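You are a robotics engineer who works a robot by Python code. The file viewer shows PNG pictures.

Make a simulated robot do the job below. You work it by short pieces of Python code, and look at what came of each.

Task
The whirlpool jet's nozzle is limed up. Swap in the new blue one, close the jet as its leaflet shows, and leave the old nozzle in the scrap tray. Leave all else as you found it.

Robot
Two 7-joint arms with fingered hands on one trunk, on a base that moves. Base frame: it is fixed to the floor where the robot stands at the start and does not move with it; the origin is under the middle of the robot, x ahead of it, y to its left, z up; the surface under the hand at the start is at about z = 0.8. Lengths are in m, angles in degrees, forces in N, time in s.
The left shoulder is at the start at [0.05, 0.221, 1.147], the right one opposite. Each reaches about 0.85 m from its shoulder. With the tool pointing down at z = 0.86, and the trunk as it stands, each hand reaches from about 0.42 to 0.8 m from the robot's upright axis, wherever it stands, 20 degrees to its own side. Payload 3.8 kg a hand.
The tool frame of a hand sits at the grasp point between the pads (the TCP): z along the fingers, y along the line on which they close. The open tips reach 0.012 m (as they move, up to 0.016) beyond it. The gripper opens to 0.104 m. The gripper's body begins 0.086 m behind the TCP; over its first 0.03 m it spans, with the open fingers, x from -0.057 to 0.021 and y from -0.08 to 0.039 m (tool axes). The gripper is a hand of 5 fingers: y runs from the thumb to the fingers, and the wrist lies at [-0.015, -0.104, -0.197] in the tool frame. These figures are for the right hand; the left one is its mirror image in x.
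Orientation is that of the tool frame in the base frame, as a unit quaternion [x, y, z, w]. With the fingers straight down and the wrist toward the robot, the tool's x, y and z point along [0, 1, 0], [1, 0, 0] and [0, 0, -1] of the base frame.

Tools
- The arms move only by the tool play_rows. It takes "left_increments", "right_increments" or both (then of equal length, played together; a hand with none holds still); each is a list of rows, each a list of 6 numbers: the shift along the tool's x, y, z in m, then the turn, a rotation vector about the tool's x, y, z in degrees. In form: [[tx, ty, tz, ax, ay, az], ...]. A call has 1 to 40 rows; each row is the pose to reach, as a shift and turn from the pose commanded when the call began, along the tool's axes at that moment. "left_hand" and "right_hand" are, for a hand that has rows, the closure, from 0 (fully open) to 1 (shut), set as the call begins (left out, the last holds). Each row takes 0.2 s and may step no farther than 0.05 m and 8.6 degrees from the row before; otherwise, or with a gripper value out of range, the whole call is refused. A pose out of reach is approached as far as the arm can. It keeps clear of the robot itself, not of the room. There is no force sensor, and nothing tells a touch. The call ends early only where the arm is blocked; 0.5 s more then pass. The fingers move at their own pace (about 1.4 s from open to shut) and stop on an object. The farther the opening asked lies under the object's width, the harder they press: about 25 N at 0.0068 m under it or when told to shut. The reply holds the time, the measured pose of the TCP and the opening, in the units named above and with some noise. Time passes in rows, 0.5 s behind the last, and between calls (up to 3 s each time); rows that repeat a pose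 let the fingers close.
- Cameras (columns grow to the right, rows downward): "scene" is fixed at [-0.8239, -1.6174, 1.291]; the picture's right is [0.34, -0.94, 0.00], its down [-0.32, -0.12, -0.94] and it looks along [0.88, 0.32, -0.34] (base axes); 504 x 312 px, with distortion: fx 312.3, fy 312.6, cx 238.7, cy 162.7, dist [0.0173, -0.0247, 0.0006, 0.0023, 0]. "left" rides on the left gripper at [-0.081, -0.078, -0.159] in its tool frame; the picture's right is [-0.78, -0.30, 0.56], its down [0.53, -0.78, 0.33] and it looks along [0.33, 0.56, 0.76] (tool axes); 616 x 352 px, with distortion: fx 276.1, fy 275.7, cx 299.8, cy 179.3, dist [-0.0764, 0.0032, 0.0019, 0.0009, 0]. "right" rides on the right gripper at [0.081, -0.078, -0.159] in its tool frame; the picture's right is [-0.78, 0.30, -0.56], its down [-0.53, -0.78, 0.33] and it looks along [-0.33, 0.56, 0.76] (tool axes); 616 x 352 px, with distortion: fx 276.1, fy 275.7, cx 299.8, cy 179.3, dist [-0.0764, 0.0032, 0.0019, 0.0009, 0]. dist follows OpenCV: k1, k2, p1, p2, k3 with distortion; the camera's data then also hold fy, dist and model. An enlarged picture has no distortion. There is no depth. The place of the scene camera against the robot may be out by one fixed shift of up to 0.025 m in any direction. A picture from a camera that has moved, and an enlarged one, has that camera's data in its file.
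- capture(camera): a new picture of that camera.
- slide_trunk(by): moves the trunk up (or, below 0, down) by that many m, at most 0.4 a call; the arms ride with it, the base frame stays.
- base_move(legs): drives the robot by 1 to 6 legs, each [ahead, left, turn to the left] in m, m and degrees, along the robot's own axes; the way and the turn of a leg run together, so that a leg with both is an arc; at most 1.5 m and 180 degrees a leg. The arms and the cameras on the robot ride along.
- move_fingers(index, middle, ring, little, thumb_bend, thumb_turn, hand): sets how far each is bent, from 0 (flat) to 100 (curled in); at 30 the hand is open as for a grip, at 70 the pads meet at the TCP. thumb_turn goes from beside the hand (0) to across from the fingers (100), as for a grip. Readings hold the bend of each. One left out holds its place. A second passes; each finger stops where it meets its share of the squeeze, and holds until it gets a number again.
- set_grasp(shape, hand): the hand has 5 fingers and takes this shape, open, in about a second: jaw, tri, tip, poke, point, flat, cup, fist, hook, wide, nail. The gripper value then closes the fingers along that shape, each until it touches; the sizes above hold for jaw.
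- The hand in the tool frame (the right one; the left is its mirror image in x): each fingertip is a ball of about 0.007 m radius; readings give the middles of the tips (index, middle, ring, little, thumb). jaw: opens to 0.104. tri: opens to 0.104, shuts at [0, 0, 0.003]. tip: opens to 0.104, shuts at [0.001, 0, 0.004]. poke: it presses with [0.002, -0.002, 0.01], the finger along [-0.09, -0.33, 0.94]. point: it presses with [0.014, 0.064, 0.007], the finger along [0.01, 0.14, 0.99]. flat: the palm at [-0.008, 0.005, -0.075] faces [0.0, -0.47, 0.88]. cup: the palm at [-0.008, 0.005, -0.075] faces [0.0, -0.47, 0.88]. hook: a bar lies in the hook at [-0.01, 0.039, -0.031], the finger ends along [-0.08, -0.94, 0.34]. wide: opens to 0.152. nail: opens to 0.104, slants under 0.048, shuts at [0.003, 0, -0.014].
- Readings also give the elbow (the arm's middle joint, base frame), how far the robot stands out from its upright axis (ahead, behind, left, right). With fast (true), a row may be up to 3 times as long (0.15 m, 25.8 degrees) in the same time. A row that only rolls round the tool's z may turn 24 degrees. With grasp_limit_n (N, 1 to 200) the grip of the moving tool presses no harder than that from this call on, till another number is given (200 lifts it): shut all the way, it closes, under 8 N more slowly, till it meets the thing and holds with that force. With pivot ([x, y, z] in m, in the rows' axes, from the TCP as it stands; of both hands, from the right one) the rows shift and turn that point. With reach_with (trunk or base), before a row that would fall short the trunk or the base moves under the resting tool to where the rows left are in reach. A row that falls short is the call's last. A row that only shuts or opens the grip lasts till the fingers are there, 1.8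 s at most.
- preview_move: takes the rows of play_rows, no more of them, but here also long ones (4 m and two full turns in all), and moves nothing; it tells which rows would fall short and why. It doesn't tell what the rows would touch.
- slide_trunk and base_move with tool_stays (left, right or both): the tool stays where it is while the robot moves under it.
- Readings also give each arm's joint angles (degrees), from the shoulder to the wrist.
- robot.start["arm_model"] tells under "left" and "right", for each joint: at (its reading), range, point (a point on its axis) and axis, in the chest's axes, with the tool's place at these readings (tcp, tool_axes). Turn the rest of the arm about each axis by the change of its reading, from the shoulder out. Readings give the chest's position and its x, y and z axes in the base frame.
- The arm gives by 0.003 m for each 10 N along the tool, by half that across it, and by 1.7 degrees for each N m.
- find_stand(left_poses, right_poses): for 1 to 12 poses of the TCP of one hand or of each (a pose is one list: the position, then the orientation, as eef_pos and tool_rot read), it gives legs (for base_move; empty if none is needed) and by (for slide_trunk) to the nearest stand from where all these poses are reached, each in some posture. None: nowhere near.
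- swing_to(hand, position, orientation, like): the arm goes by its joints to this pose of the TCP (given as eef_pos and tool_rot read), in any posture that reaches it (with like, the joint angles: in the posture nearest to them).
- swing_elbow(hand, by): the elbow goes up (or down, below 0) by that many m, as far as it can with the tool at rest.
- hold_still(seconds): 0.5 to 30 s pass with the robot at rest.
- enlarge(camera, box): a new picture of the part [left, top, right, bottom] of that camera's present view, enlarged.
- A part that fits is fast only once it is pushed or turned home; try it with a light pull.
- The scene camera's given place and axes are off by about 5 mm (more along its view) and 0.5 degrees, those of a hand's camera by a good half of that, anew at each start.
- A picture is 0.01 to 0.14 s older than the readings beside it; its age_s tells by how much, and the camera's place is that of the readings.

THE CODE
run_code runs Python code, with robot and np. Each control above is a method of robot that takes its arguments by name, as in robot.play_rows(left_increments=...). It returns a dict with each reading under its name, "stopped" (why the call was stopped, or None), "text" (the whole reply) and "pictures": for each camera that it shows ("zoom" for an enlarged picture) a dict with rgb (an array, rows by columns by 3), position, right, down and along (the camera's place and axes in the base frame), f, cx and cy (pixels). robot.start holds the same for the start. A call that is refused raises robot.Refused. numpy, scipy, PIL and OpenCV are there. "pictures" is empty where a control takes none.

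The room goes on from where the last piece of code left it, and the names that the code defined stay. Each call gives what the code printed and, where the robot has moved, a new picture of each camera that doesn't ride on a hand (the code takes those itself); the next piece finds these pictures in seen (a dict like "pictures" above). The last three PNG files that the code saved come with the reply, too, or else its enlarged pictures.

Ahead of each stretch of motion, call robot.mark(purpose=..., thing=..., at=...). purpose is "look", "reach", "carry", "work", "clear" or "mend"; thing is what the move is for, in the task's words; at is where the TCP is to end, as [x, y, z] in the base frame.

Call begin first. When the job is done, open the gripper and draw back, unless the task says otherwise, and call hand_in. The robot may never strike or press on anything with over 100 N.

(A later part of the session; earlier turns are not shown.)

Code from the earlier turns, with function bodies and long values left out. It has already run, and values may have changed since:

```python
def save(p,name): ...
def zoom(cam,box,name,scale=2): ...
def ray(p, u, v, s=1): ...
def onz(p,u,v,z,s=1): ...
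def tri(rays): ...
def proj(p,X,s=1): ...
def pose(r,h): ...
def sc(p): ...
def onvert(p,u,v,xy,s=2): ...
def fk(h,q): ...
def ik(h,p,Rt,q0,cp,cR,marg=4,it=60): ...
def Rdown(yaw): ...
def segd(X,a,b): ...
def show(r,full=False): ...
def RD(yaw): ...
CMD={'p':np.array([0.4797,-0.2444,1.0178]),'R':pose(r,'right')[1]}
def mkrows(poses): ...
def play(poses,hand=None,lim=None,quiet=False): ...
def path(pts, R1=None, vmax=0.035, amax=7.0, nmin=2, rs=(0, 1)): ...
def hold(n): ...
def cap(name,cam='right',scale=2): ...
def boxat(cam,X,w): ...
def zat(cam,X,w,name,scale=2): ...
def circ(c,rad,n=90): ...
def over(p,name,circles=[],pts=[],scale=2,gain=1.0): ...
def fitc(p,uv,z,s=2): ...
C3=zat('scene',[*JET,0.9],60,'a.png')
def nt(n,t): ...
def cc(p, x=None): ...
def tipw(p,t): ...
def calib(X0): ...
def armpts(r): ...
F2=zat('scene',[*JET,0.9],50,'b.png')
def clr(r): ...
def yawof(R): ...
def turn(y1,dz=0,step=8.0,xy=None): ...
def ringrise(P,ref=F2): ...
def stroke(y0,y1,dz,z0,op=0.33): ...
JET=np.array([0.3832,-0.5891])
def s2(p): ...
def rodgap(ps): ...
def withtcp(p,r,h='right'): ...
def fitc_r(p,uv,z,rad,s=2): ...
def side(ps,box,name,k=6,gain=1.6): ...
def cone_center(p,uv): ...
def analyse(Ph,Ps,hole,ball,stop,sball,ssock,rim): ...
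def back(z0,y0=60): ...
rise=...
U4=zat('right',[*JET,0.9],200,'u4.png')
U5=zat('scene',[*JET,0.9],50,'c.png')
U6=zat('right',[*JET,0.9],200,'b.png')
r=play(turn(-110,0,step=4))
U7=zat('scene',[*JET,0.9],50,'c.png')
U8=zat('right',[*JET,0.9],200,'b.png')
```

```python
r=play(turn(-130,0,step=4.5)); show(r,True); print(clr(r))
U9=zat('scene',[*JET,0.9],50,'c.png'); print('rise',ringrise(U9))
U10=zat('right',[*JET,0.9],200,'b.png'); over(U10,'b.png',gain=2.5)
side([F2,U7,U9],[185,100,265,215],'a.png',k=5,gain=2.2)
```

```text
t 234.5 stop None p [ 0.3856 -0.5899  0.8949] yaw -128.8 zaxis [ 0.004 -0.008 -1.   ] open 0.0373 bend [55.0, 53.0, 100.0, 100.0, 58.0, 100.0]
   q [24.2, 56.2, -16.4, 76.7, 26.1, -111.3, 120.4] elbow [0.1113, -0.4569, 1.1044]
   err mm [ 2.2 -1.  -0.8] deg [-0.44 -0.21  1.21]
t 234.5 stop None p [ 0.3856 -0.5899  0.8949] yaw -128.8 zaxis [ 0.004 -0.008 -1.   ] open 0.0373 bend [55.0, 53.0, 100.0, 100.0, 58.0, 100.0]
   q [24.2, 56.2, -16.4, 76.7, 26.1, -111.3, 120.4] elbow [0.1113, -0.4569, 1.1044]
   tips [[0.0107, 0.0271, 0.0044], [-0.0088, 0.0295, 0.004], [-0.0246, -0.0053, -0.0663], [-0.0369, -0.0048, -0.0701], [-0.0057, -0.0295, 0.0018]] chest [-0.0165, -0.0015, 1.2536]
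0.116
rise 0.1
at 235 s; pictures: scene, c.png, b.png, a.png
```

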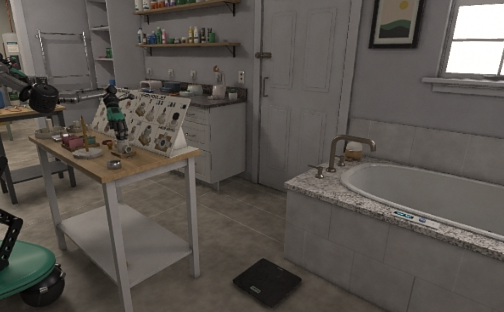

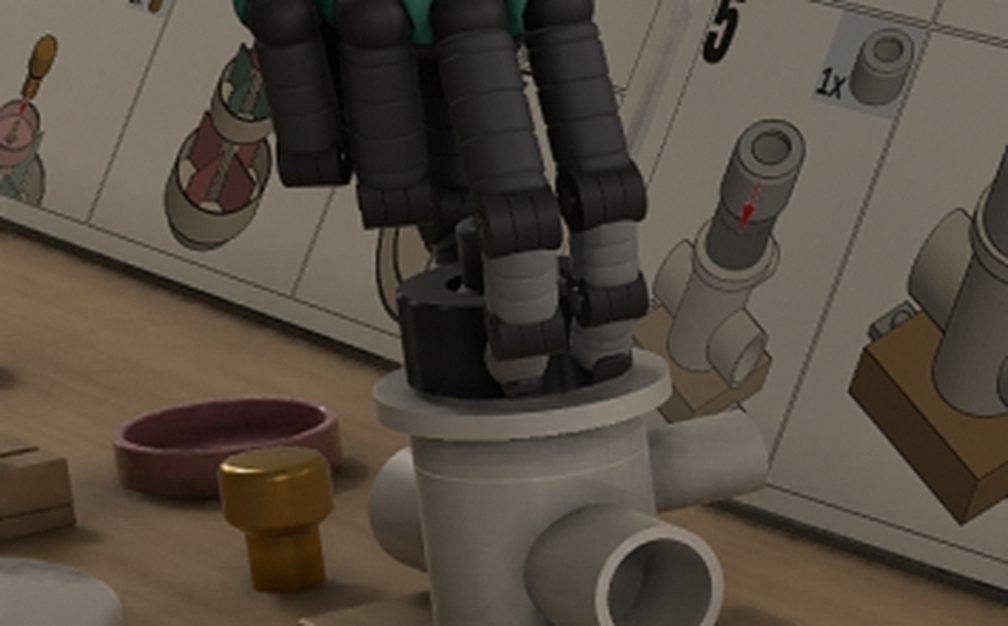

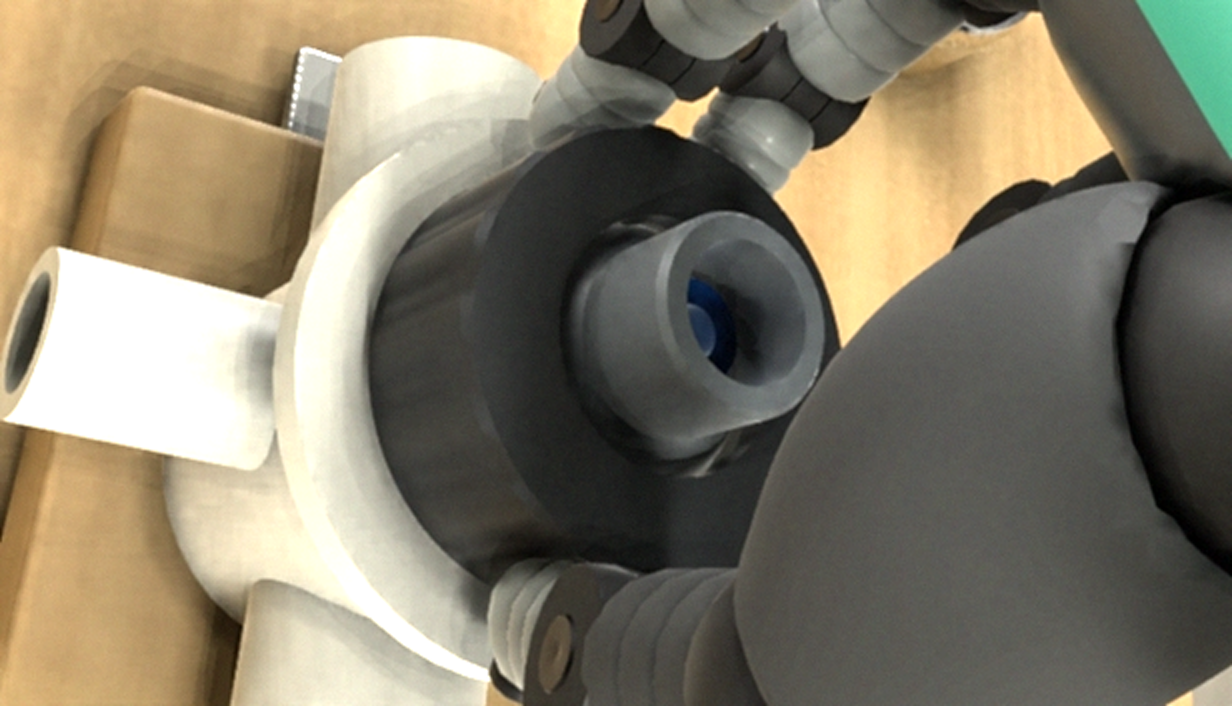

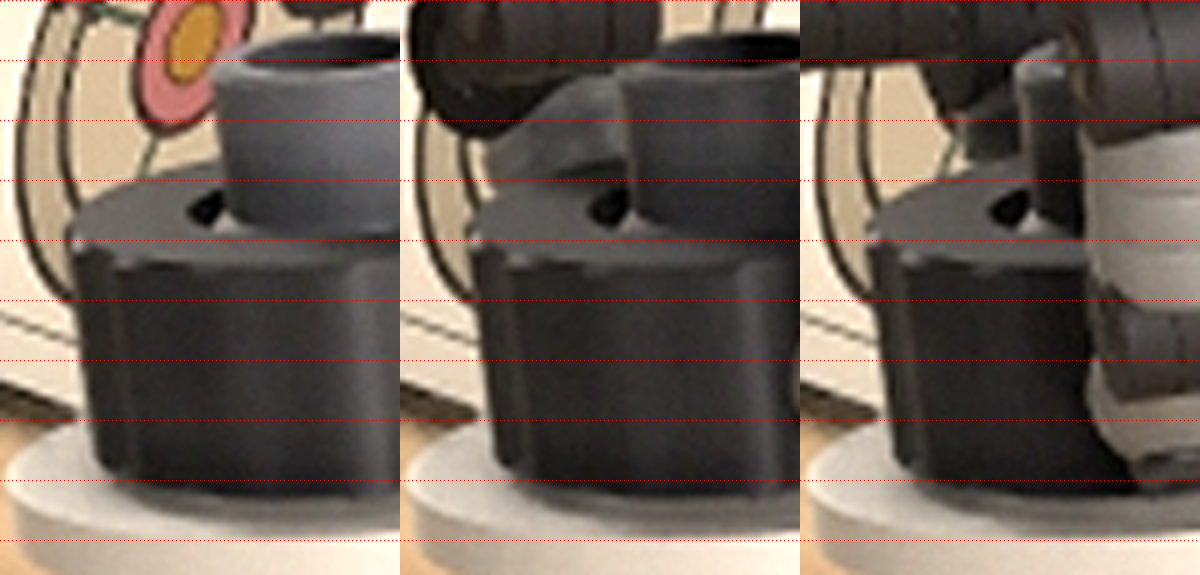

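```python
robot.mark(purpose='clear',thing="whirlpool jet's black ring",at=[*JET,0.94])
r=play(hold(1),hand=0.25,quiet=True)
CV=np.array([0.2178,-0.6713])
robot.mark(purpose='reach',thing="whirlpool jet's chrome cover",at=[*CV,0.8185])
p0=CMD['p'].copy()
ps=path([p0+[0,0,0.04],(*(0.55*JET+0.45*CV),0.945),(*CV,0.89),(*CV,0.855)],RD(-50),vmax=0.03,amax=8,rs=(0.1,0.85))
print(len(ps),rodgap(ps))
r=play(ps,hand=0.2)
V1=zat('right',[*CV,0.82],200,'a.png'); V2=zat('scene',[*JET,0.9],50,'b.png')
```

```text
18 {'cam': np.float64(0.123), 'wrist': np.float64(0.101), 'thumb': np.float64(0.124), 'fing': np.float64(0.141), 'fore': np.float64(0.091), 'elbow': np.float64(0.167)}
t 240.3 stop None p [ 0.2182 -0.6716  0.8567] yaw -50.1 zaxis [-0.002 -0.001 -1.   ] open 0.0832 bend [37.0, 38.0, 95.0, 96.0, 39.0, 99.0]
   q [-45.5, 36.3, 51.1, 100.6, 41.2, -52.2, 24.9] elbow [-0.1272, -0.4112, 1.0904]
   err mm [ 0.4 -0.3  1.7] deg [-0.04  0.11 -0.12]
at 240 s; pictures: scene, a.png, b.png
```

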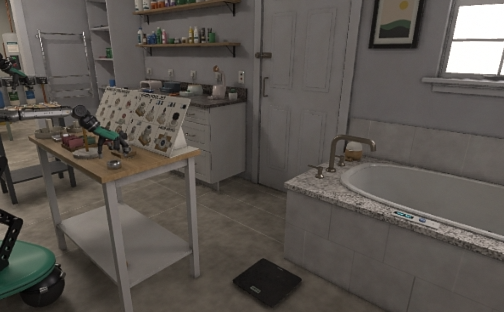

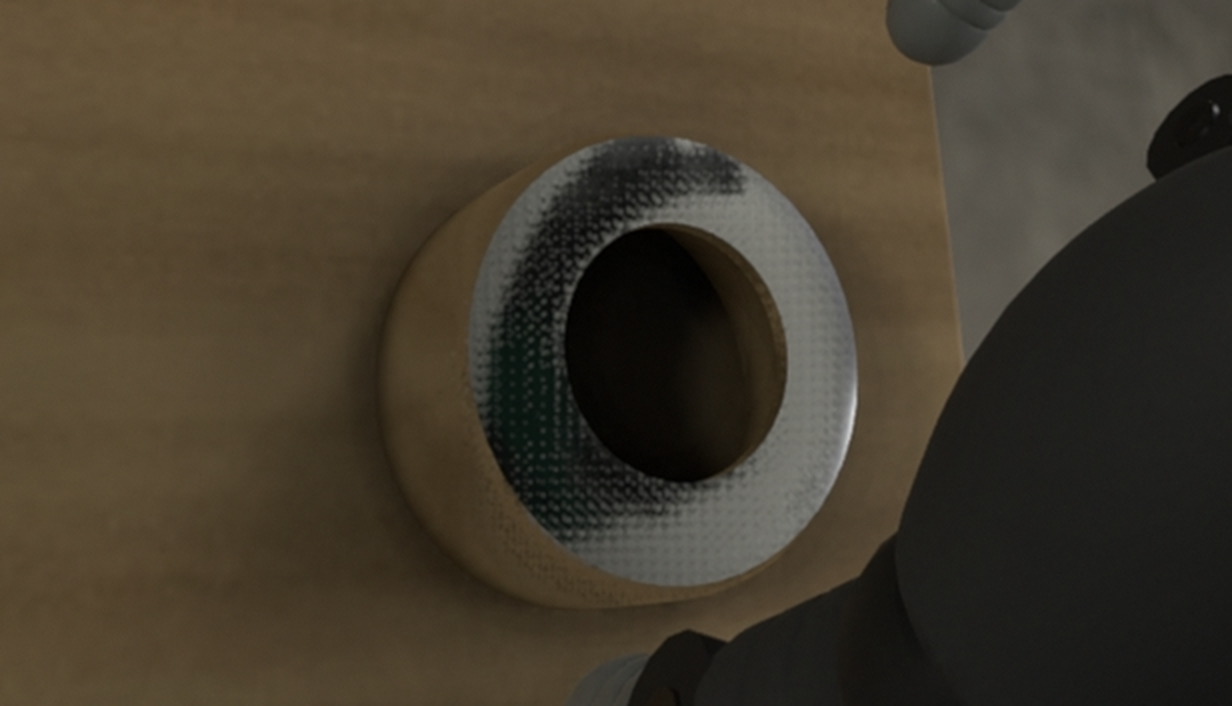

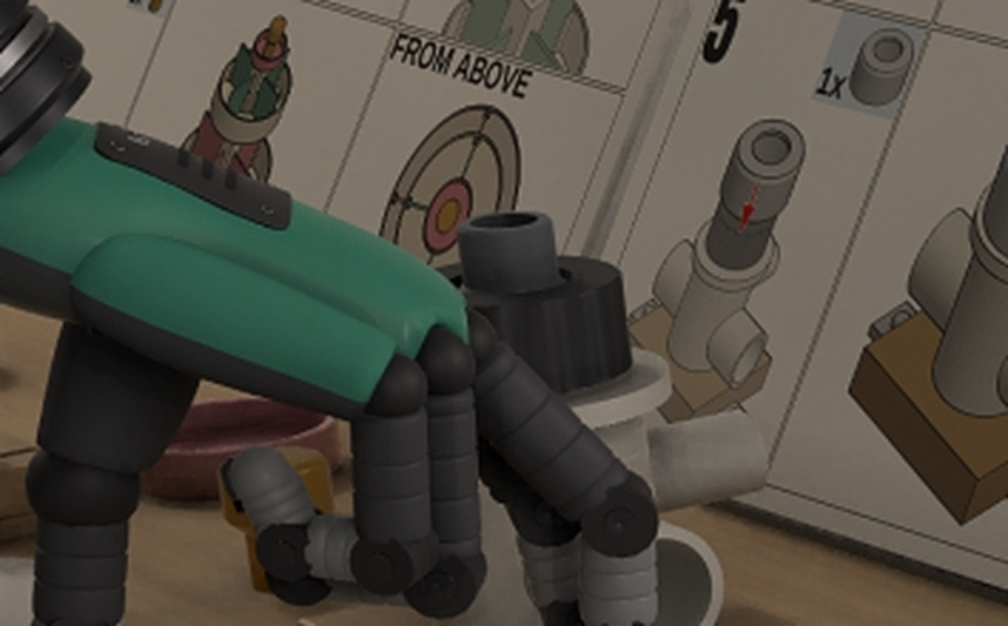

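```python
c=fitc(cc(V1),[(565,340),(662,223),(787,362),(690,482)],0.8262); print(c)
tg=c[0]
r=play(path([(*tg,0.838),(*tg,0.8178)],vmax=0.012))
r=play(hold(1),hand=1.0,lim=18); show(r,True)
V3=zat('right',[*CV,0.82],220,'a.png')
robot.mark(purpose='carry',thing="whirlpool jet's chrome cover",at=[*JET,0.899])
p0=CMD['p'].copy()
ps=path([p0+[0,0,0.06],(*(0.6*p0[:2]+0.4*JET),0.95),(*JET,0.952),(*JET,0.93)],RD(-50),vmax=0.028)
print(len(ps),rodgap(ps))
r=play(ps); show(r,True)
V4=zat('right',[*JET,0.91],220,'b.png'); V5=zat('scene',[*JET,0.9],50,'c.png')
```

```text
(array([ 0.215 , -0.6733]), np.float64(0.01647464668518207), np.float64(5.056849845888958e-05))
t 241.5 stop None p [ 0.2147 -0.674   0.8196] yaw -50.1 zaxis [-0.002 -0.001 -1.   ] open 0.0832 bend [37.0, 38.0, 95.0, 96.0, 39.0, 99.0]
   q [-42.8, 35.4, 46.7, 95.5, 39.3, -47.3, 23.9] elbow [-0.1227, -0.408, 1.0774]
   err mm [-0.3 -0.7  1.8] deg [-0.04  0.11 -0.12]
t 243.1 stop None p [ 0.2148 -0.6739  0.8196] yaw -50.1 zaxis [-0.002 -0.001 -1.   ] open 0.0579 bend [48.0, 49.0, 95.0, 96.0, 48.0, 100.0]
   q [-42.8, 35.4, 46.7, 95.5, 39.3, -47.2, 23.9] elbow [-0.1227, -0.408, 1.0774]
   err mm [-0.2 -0.6  1.8] deg [-0.04  0.11 -0.12]
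t 243.1 stop None p [ 0.2148 -0.6739  0.8196] yaw -50.1 zaxis [-0.002 -0.001 -1.   ] open 0.0579 bend [48.0, 49.0, 95.0, 96.0, 48.0, 100.0]
   q [-42.8, 35.4, 46.7, 95.5, 39.3, -47.2, 23.9] elbow [-0.1227, -0.408, 1.0774]
   tips [[0.0091, 0.0356, 0.0044], [-0.0095, 0.0343, 0.0032], [-0.0244, -0.0077, -0.0545], [-0.0356, -0.0066, -0.0622], [0.0001, -0.0373, 0.0033]] chest [-0.0161, -0.001, 1.2544]
18 {'cam': np.float64(0.093), 'wrist': np.float64(0.101), 'thumb': np.float64(0.112), 'fing': np.float64(0.17), 'fore': np.float64(0.129), 'elbow': np.float64(0.304)}
t 247.2 stop None p [ 0.3832 -0.5884  0.93  ] yaw -50.1 zaxis [-0.002 -0.001 -1.   ] open 0.0509 bend [49.0, 51.0, 100.0, 100.0, 51.0, 100.0]
   q [-30.9, 62.3, 31.2, 104.6, 36.8, -67.5, 55.4] elbow [-0.0235, -0.4868, 1.135]
   err mm [0.  0.7 0. ] deg [-0.04  0.11 -0.12]
t 247.2 stop None p [ 0.3832 -0.5884  0.93  ] yaw -50.1 zaxis [-0.002 -0.001 -1.   ] open 0.0509 bend [49.0, 51.0, 100.0, 100.0, 51.0, 100.0]
   q [-30.9, 62.3, 31.2, 104.6, 36.8, -67.5, 55.4] elbow [-0.0235, -0.4868, 1.135]
   tips [[0.0088, 0.0341, 0.0043], [-0.0091, 0.0335, 0.0041], [-0.0248, -0.0052, -0.0651], [-0.0374, -0.0042, -0.0704], [0.0003, -0.0339, 0.0026]] chest [-0.0159, -0.0017, 1.2551]
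at 247 s; pictures: scene, a.png, b.png, c.png
```

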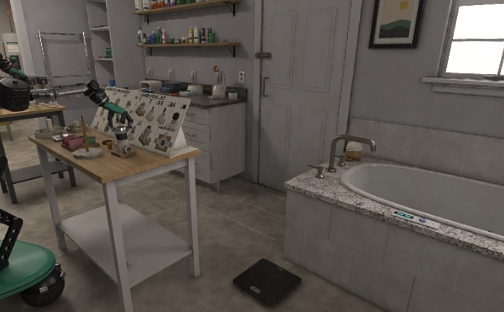

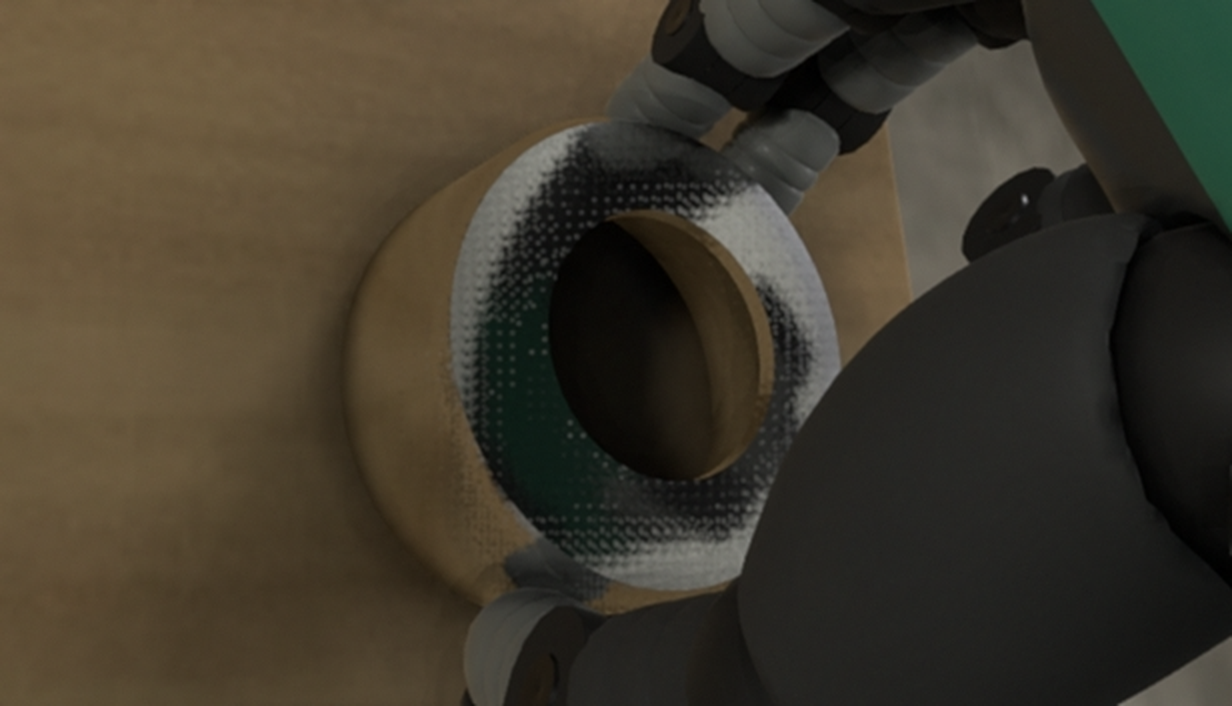

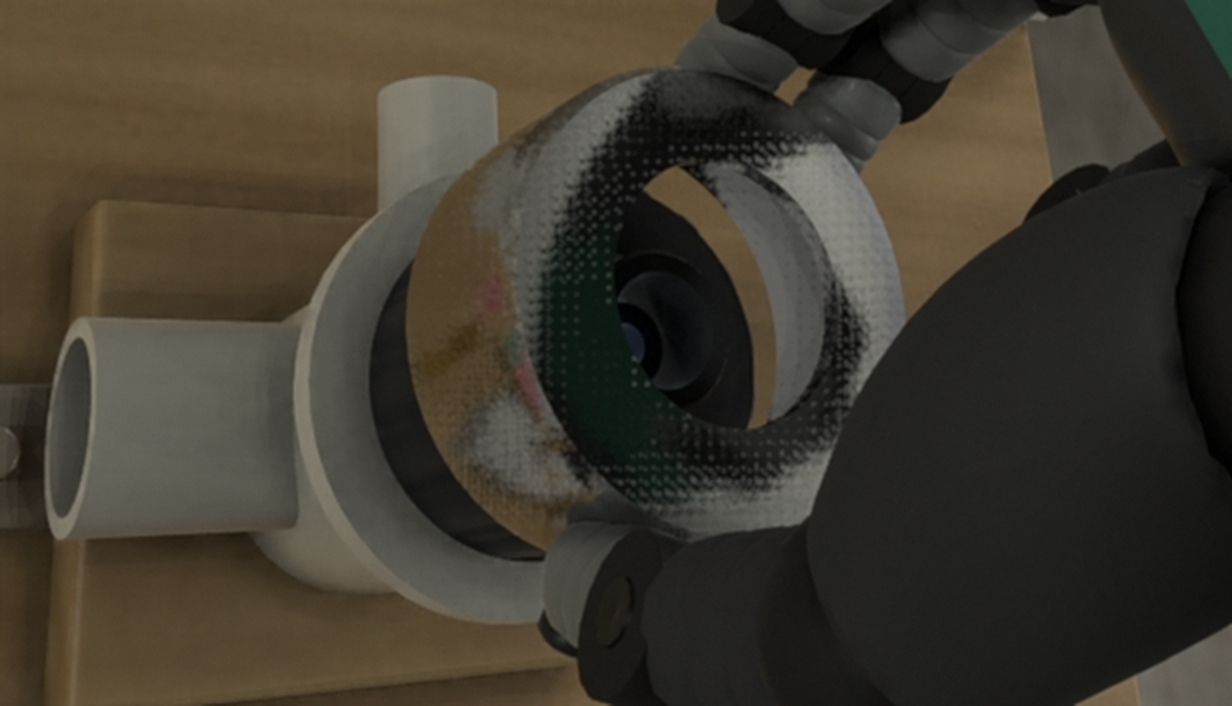

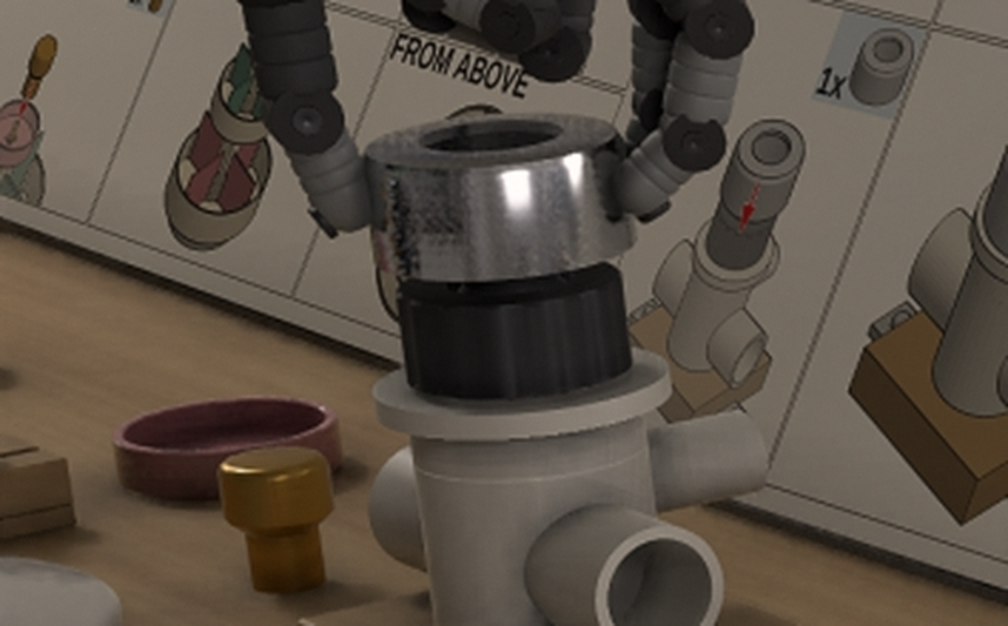

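```python
c=cc(V4)
pt=onvert(s2(V5),492,135,JET); pb=onvert(s2(V5),505,252,JET); print(pt,pb,onvert(s2(V5),372,262,JET),onvert(s2(V5),637,236,JET))
print('flange',fitc(c,[(306,380),(322,292),(370,222),(445,177),(330,490),(400,580),(500,621)],0.879))
print('ring bottom',fitc(c,[(370,380),(385,305),(408,265),(390,460),(440,530),(530,561)],0.880))
print('cover bottom',fitc(c,[(407,320),(422,235),(470,170),(420,400),(470,490),(540,545)],pt[2]-0.0275))
print('cover hole',fitc(c,[(614,275),(710,163),(837,315),(750,429),(640,190),(660,385)],pt[2]))
c=cc(V3)
print('on table',fitc(c,[(345,370),(365,275),(420,205),(362,460),(410,545),(480,605)],0.799),fitc(c,[(550,325),(645,211),(773,365),(688,481)],0.8265))
```

```text
[ 0.3831 -0.589   0.9394] [ 0.3828 -0.5886  0.9106] [ 0.3626 -0.5663  0.9111] [ 0.4022 -0.6119  0.9119]
flange (array([ 0.3831, -0.5889]), np.float64(0.03354106838961679), np.float64(0.0002214302906940538))
ring bottom (array([ 0.3828, -0.5903]), np.float64(0.02601975230026546), np.float64(0.0002604950856234037))
cover bottom (array([ 0.3858, -0.5858]), np.float64(0.02877720667571407), np.float64(0.0002588642081478784))
cover hole (array([ 0.3854, -0.5862]), np.float64(0.01605525843198183), np.float64(0.0003592560702655803))
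on table (array([ 0.2161, -0.6732]), np.float64(0.030509217352665707), np.float64(0.00021543554701116546)) (array([ 0.2163, -0.6718]), np.float64(0.0162524647167171), np.float64(7.166894175929597e-05))
at 247 s; pictures: none, as the robot has not moved
```

```python
c=cc(V4); X,e=tri([ray(c,725,296,2),ray(s2(V5),492,135,2)]); print(X,e)
bp=[(407,320),(422,235),(470,170),(420,400),(470,490),(540,545)]
for z in (0.909,0.910,0.911): print(z,fitc_r(c,bp,z,0.030))
print('table',fitc_r(cc(V3),[(345,370),(365,275),(420,205),(362,460),(410,545),(480,605)],0.799,0.030))
for P,uv,z in ((V3,(661,346),0.8265),(V4,(725,296),X[2])):
    p,R=P['tcp']; print('in tool',R.inv().apply(onz(cc(P),*uv,z,2)-p))
over(c,'a.png',circles=[(X,0.0163),(X-[0,0,0.0275],0.030),((*JET,0.879),0.0337),((*JET,0.9036),0.0262)],gain=1.8)
```

```text
[ 0.3854 -0.5864  0.9383] [np.float64(0.0005658333988050724), np.float64(0.0005658333988051375)]
0.909 (array([ 0.3855, -0.5884]), np.float64(0.0003986028473385722))
0.91 (array([ 0.3855, -0.588 ]), np.float64(0.0004493901566379882))
0.911 (array([ 0.3855, -0.5876]), np.float64(0.000499367511887297))
table (array([ 0.2163, -0.6726]), np.float64(0.00036013081470889427))
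in tool [ 0.0031 -0.0015 -0.0069]
in tool [ 0.003  -0.0008 -0.0083]
at 247 s; pictures: a.png
```

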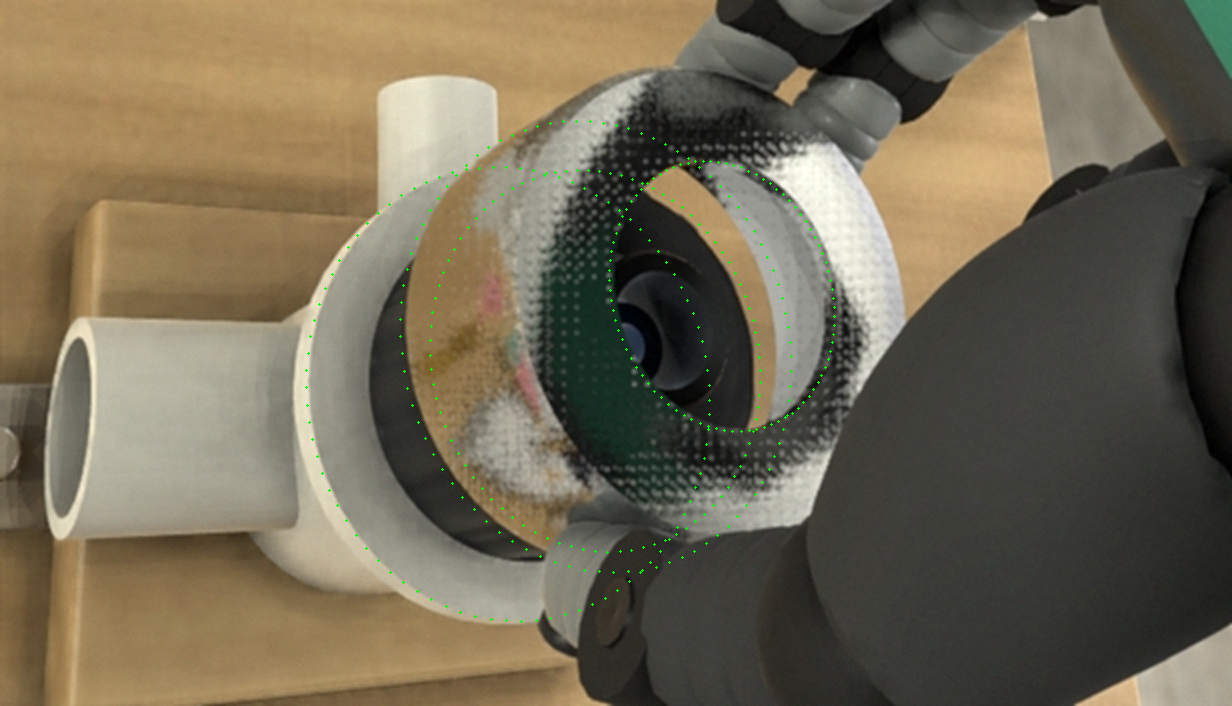

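```python
p0=CMD['p']+[-0.0023,-0.0021,0]
r=play([(p0+[0,0,-z],CMD['R']) for z in (0.001,0.003,0.006,0.009,0.012,0.016,0.020)]); show(r,True)
V6=zat('right',[*JET,0.9],220,'b.png'); V7=zat('scene',[*JET,0.9],50,'c.png')
```

```text
t 249.0 stop None p [ 0.3802 -0.5914  0.9118] yaw -50.1 zaxis [-0.002 -0.001 -1.   ] open 0.0508 bend [49.0, 51.0, 100.0, 100.0, 51.0, 100.0]
   q [-30.4, 61.4, 28.6, 102.9, 35.3, -64.9, 55.8] elbow [-0.0241, -0.4867, 1.133]
   err mm [-0.7 -0.2  1.8] deg [-0.04  0.11 -0.12]
t 249.0 stop None p [ 0.3802 -0.5914  0.9118] yaw -50.1 zaxis [-0.002 -0.001 -1.   ] open 0.0508 bend [49.0, 51.0, 100.0, 100.0, 51.0, 100.0]
   q [-30.4, 61.4, 28.6, 102.9, 35.3, -64.9, 55.8] elbow [-0.0241, -0.4867, 1.133]
   tips [[0.0088, 0.0341, 0.0043], [-0.0091, 0.0335, 0.0041], [-0.0248, -0.0052, -0.0651], [-0.0374, -0.0042, -0.0704], [0.0003, -0.0339, 0.0026]] chest [-0.0159, -0.0015, 1.255]
at 249 s; pictures: scene, b.png, c.png
```

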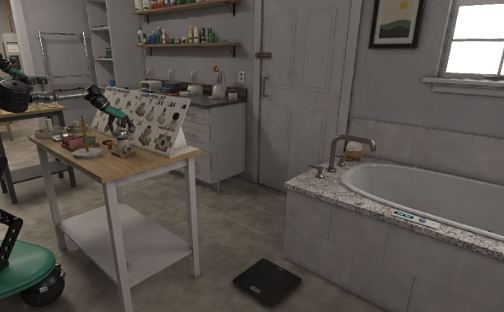

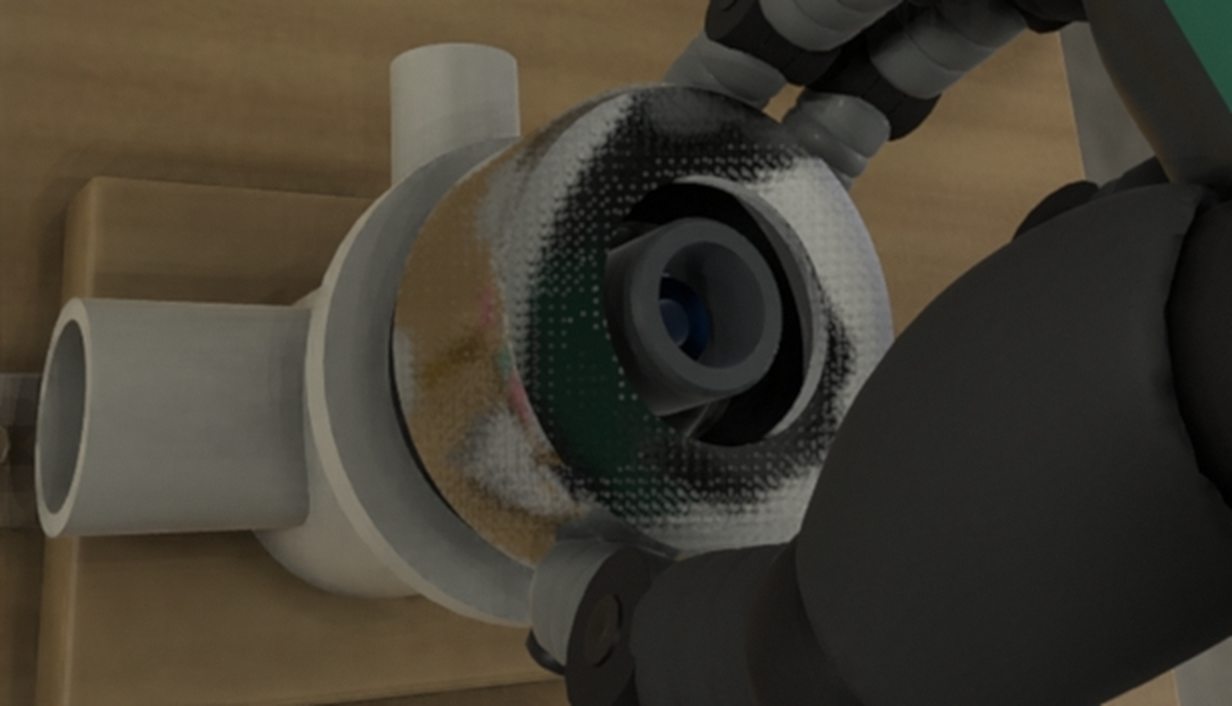

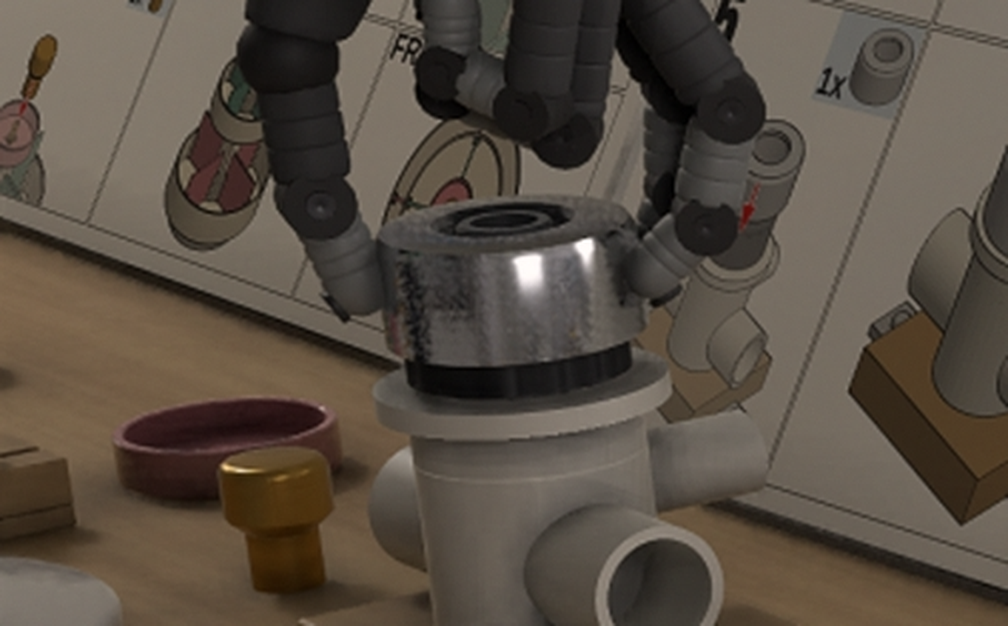

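```python
robot.mark(purpose='work',thing="whirlpool jet's chrome cover",at=[*JET,0.898])
p1=CMD['p']+[0,0,-0.0165]
r=play(path([p1],vmax=0.004)+[(p1,CMD['R'])],lim=25); show(r,True)
V8=zat('scene',[*JET,0.9],60,'c.png'); V9=zat('right',[*JET,0.9],220,'b.png')
side([C3,V8],[185,105,335,215],'a.png',k=4)
```

```text
t 250.5 stop None p [ 0.3808 -0.59    0.8974] yaw -50.0 zaxis [ 0.003 -0.003 -1.   ] open 0.047 bend [49.0, 51.0, 100.0, 100.0, 55.0, 100.0]
   q [-29.5, 61.0, 26.3, 101.8, 34.0, -63.1, 56.5] elbow [-0.023, -0.482, 1.1284]
   err mm [-0.1  1.2  3.9] deg [-0.18 -0.19 -0.01]
t 250.5 stop None p [ 0.3808 -0.59    0.8974] yaw -50.0 zaxis [ 0.003 -0.003 -1.   ] open 0.047 bend [49.0, 51.0, 100.0, 100.0, 55.0, 100.0]
   q [-29.5, 61.0, 26.3, 101.8, 34.0, -63.1, 56.5] elbow [-0.023, -0.482, 1.1284]
   tips [[0.0098, 0.0338, 0.0039], [-0.0075, 0.032, 0.0026], [-0.0252, -0.0038, -0.0653], [-0.0374, -0.0042, -0.0704], [-0.0018, -0.0329, 0.0028]] chest [-0.0162, 0.0024, 1.2538]
at 251 s; pictures: scene, c.png, b.png, a.png
```

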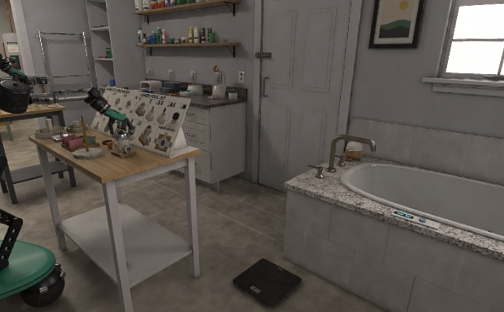

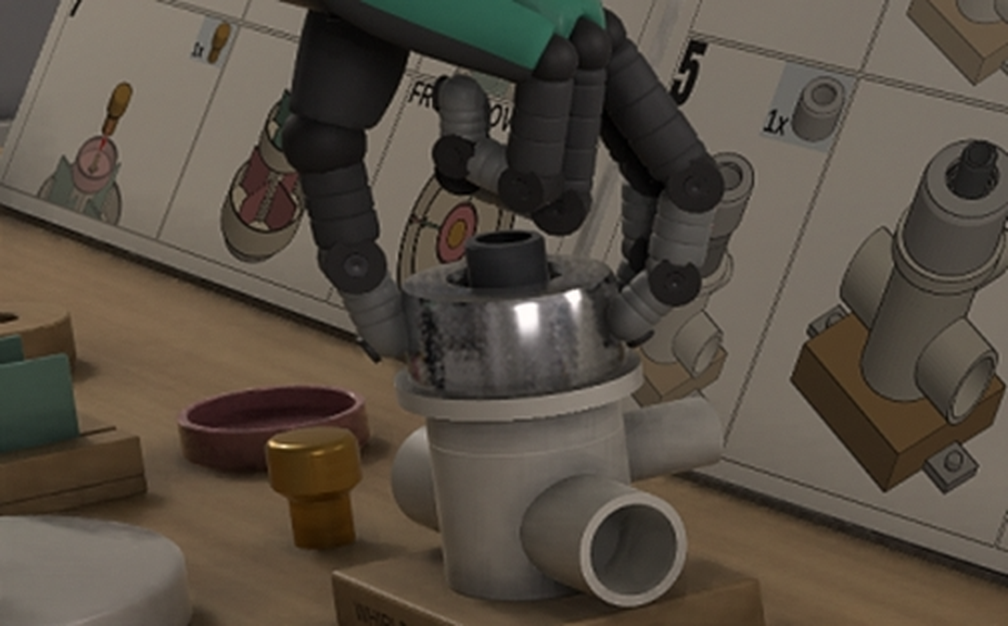

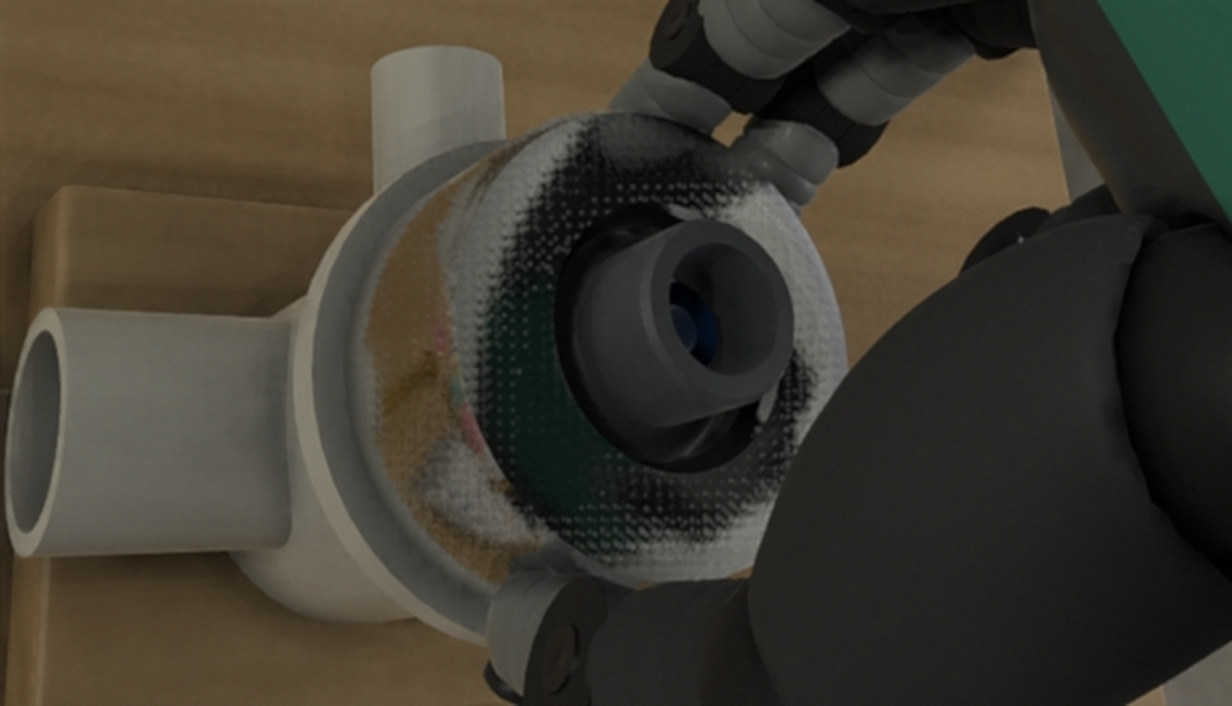

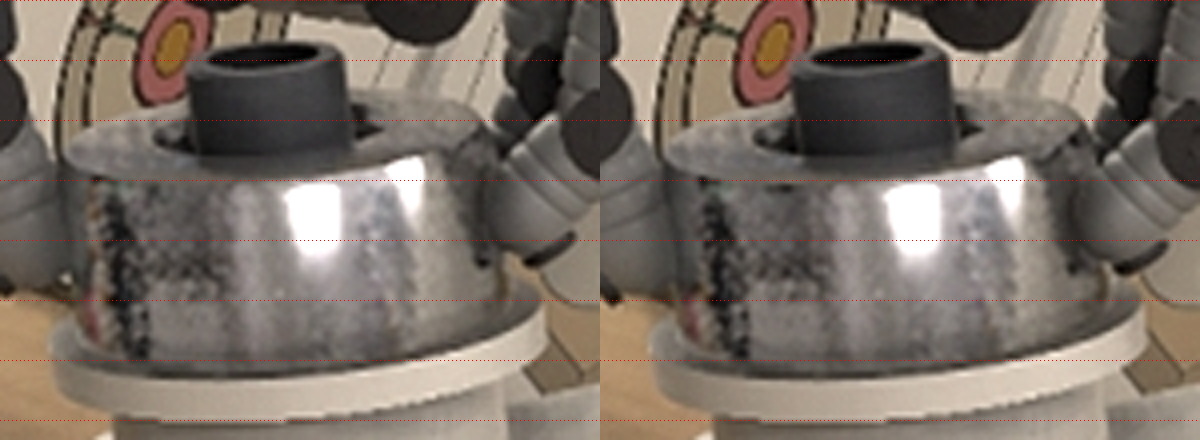

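```python
p0=CMD['p'].copy()
r=play([(p0+[0,0,z],CMD['R']) for z in (0.002,0.0035,0.0035,0.005,0.006)],lim=3); show(r,True)
W1=zat('scene',[*JET,0.9],60,'c.png')
side([V8,W1],[175,95,335,215],'a.png',k=4)
```

```text
t 252.0 stop None p [ 0.3801 -0.5912  0.8995] yaw -50.0 zaxis [-0.004 -0.001 -1.   ] open 0.0547 bend [48.0, 50.0, 100.0, 100.0, 49.0, 99.0]
   q [-29.8, 60.9, 26.9, 102.0, 34.4, -63.5, 56.1] elbow [-0.0248, -0.4814, 1.1266]
   err mm [-0.8  0.  -0. ] deg [-0.08  0.22 -0.01]
t 252.0 stop None p [ 0.3801 -0.5912  0.8995] yaw -50.0 zaxis [-0.004 -0.001 -1.   ] open 0.0547 bend [48.0, 50.0, 100.0, 100.0, 49.0, 99.0]
   q [-29.8, 60.9, 26.9, 102.0, 34.4, -63.5, 56.1] elbow [-0.0248, -0.4814, 1.1266]
   tips [[0.0091, 0.0351, 0.0034], [-0.0094, 0.0326, 0.0033], [-0.0246, -0.0047, -0.0626], [-0.0359, -0.0055, -0.0681], [0.0008, -0.0351, 0.0027]] chest [-0.0154, -0.0008, 1.2541]
at 252 s; pictures: scene, c.png, a.png
```

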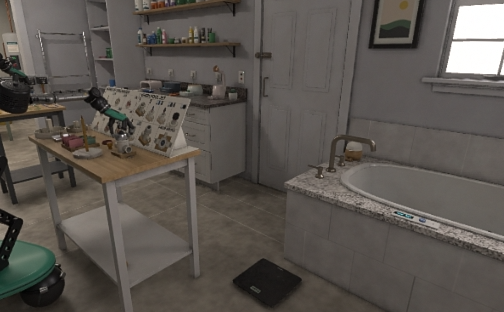

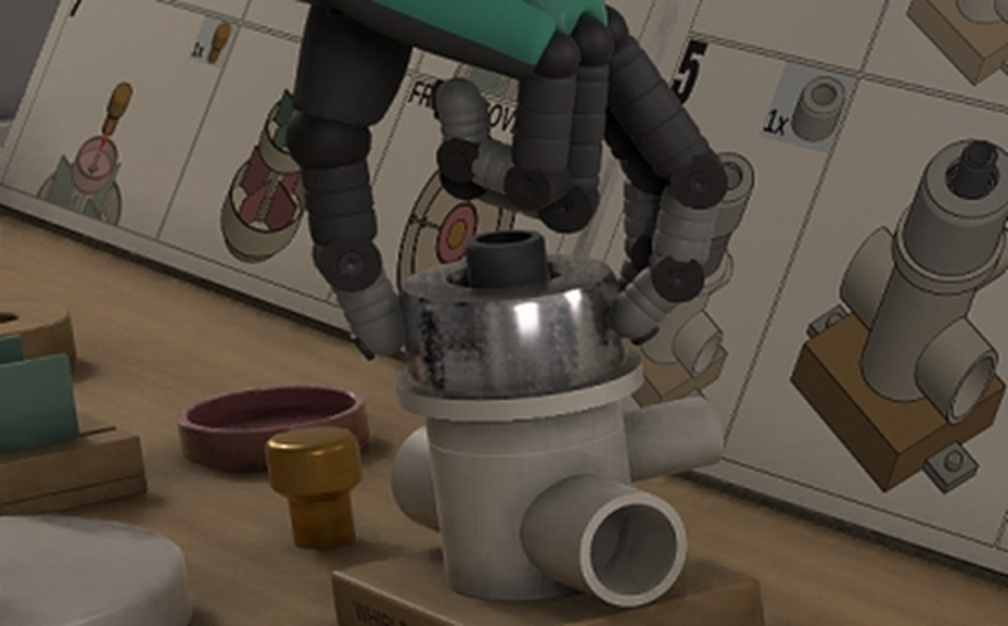

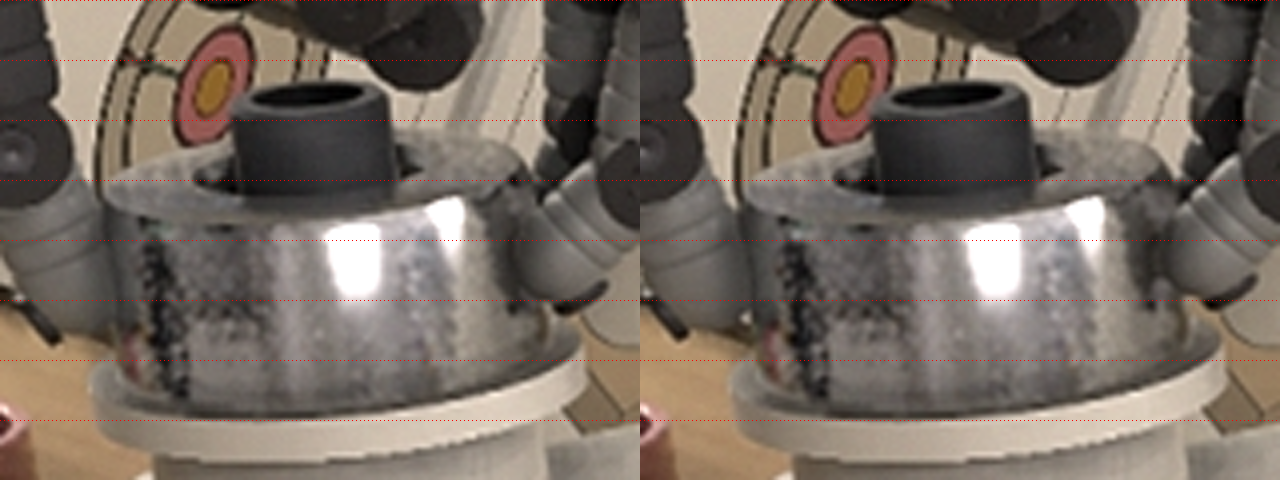

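```python
p0=CMD['p'].copy()
r=play([(p0+[0,0,z],CMD['R']) for z in (0.001,0.002)]); show(r,True)
W2=zat('scene',[*JET,0.9],60,'c.png')
side([W1,W2],[175,95,335,215],'a.png',k=4)
```

```text
t 252.7 stop None p [ 0.3799 -0.5908  0.901 ] yaw -50.0 zaxis [-0.004  0.001 -1.   ] open 0.0551 bend [48.0, 50.0, 99.0, 100.0, 47.0, 100.0]
   q [-29.7, 61.0, 27.0, 102.1, 34.4, -63.8, 56.1] elbow [-0.0248, -0.4814, 1.1266]
   err mm [-1.   0.4 -0.5] deg [ 0.03  0.25 -0.01]
t 252.7 stop None p [ 0.3799 -0.5908  0.901 ] yaw -50.0 zaxis [-0.004  0.001 -1.   ] open 0.0551 bend [48.0, 50.0, 99.0, 100.0, 47.0, 100.0]
   q [-29.7, 61.0, 27.0, 102.1, 34.4, -63.8, 56.1] elbow [-0.0248, -0.4814, 1.1266]
   tips [[0.0091, 0.0351, 0.0034], [-0.0092, 0.0341, 0.0042], [-0.0245, -0.0054, -0.0608], [-0.036, -0.0064, -0.0673], [-0.0001, -0.0352, 0.0023]] chest [-0.0154, -0.0012, 1.2541]
at 253 s; pictures: scene, c.png, a.png
```

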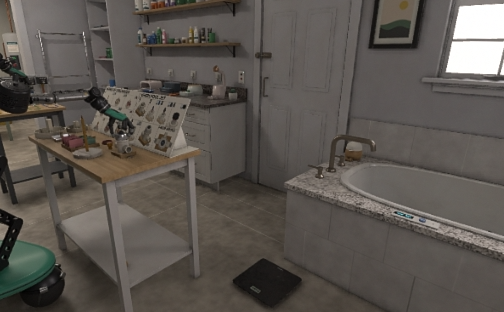

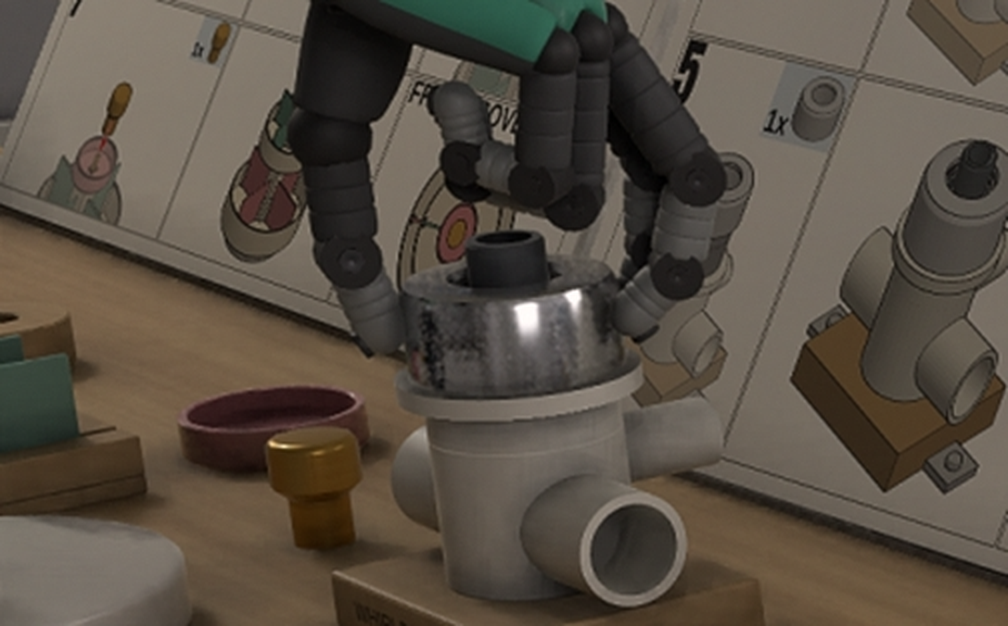

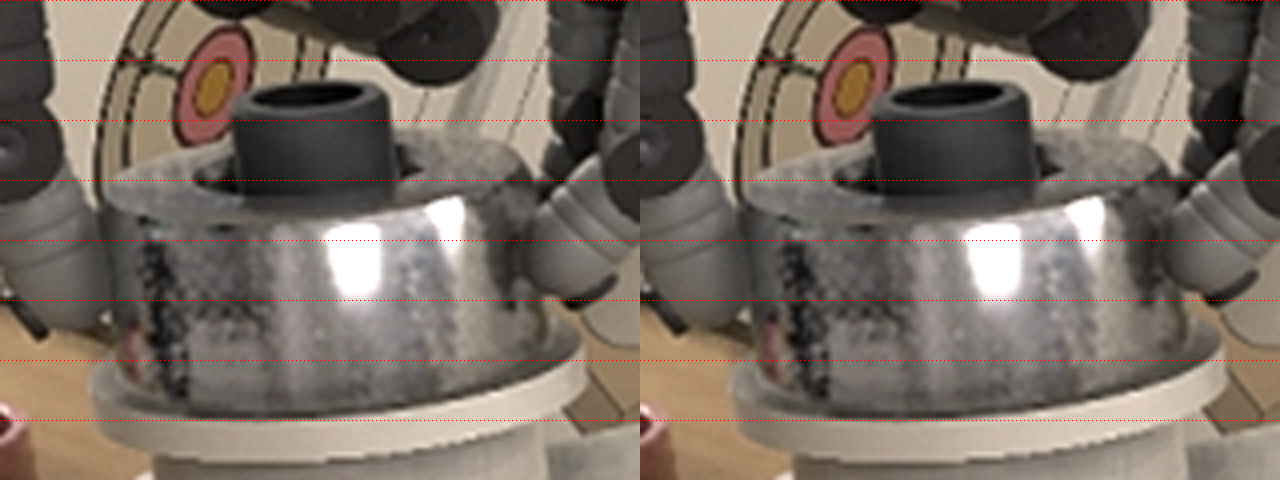

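```python
robot.mark(purpose='clear',thing="whirlpool jet",at=[0.36,-0.61,1.04])
r=play(hold(1),hand=0.0,lim=200,quiet=True)
p0=CMD['p'].copy()
ps=path([p0+[0,0,0.05],(0.36,-0.61,1.04)],vmax=0.035); print(rodgap(ps))
r=play(ps)
X1=zat('right',[*JET,0.9],130,'a.png')
X2=zoom('scene',[45,118,129,170],'b.png')
X3=zoom('scene',[90,120,155,161],'c.png')
```

```text
{'cam': np.float64(0.085), 'wrist': np.float64(0.095), 'thumb': np.float64(0.114), 'fing': np.float64(0.171), 'fore': np.float64(0.121), 'elbow': np.float64(0.303)}
t 256.0 stop None p [ 0.3587 -0.6098  1.0412] yaw -50.1 zaxis [ 0.  0. -1.] open 0.1022 bend [31.0, 30.0, 95.0, 96.0, 30.0, 97.0]
   q [-31.9, 60.9, 51.1, 109.0, 44.9, -81.9, 43.1] elbow [-0.0282, -0.4851, 1.1425]
   err mm [-1.3  0.2  1.2] deg [ 0.    0.   -0.12]
at 256 s; pictures: scene, a.png, b.png, c.png
```

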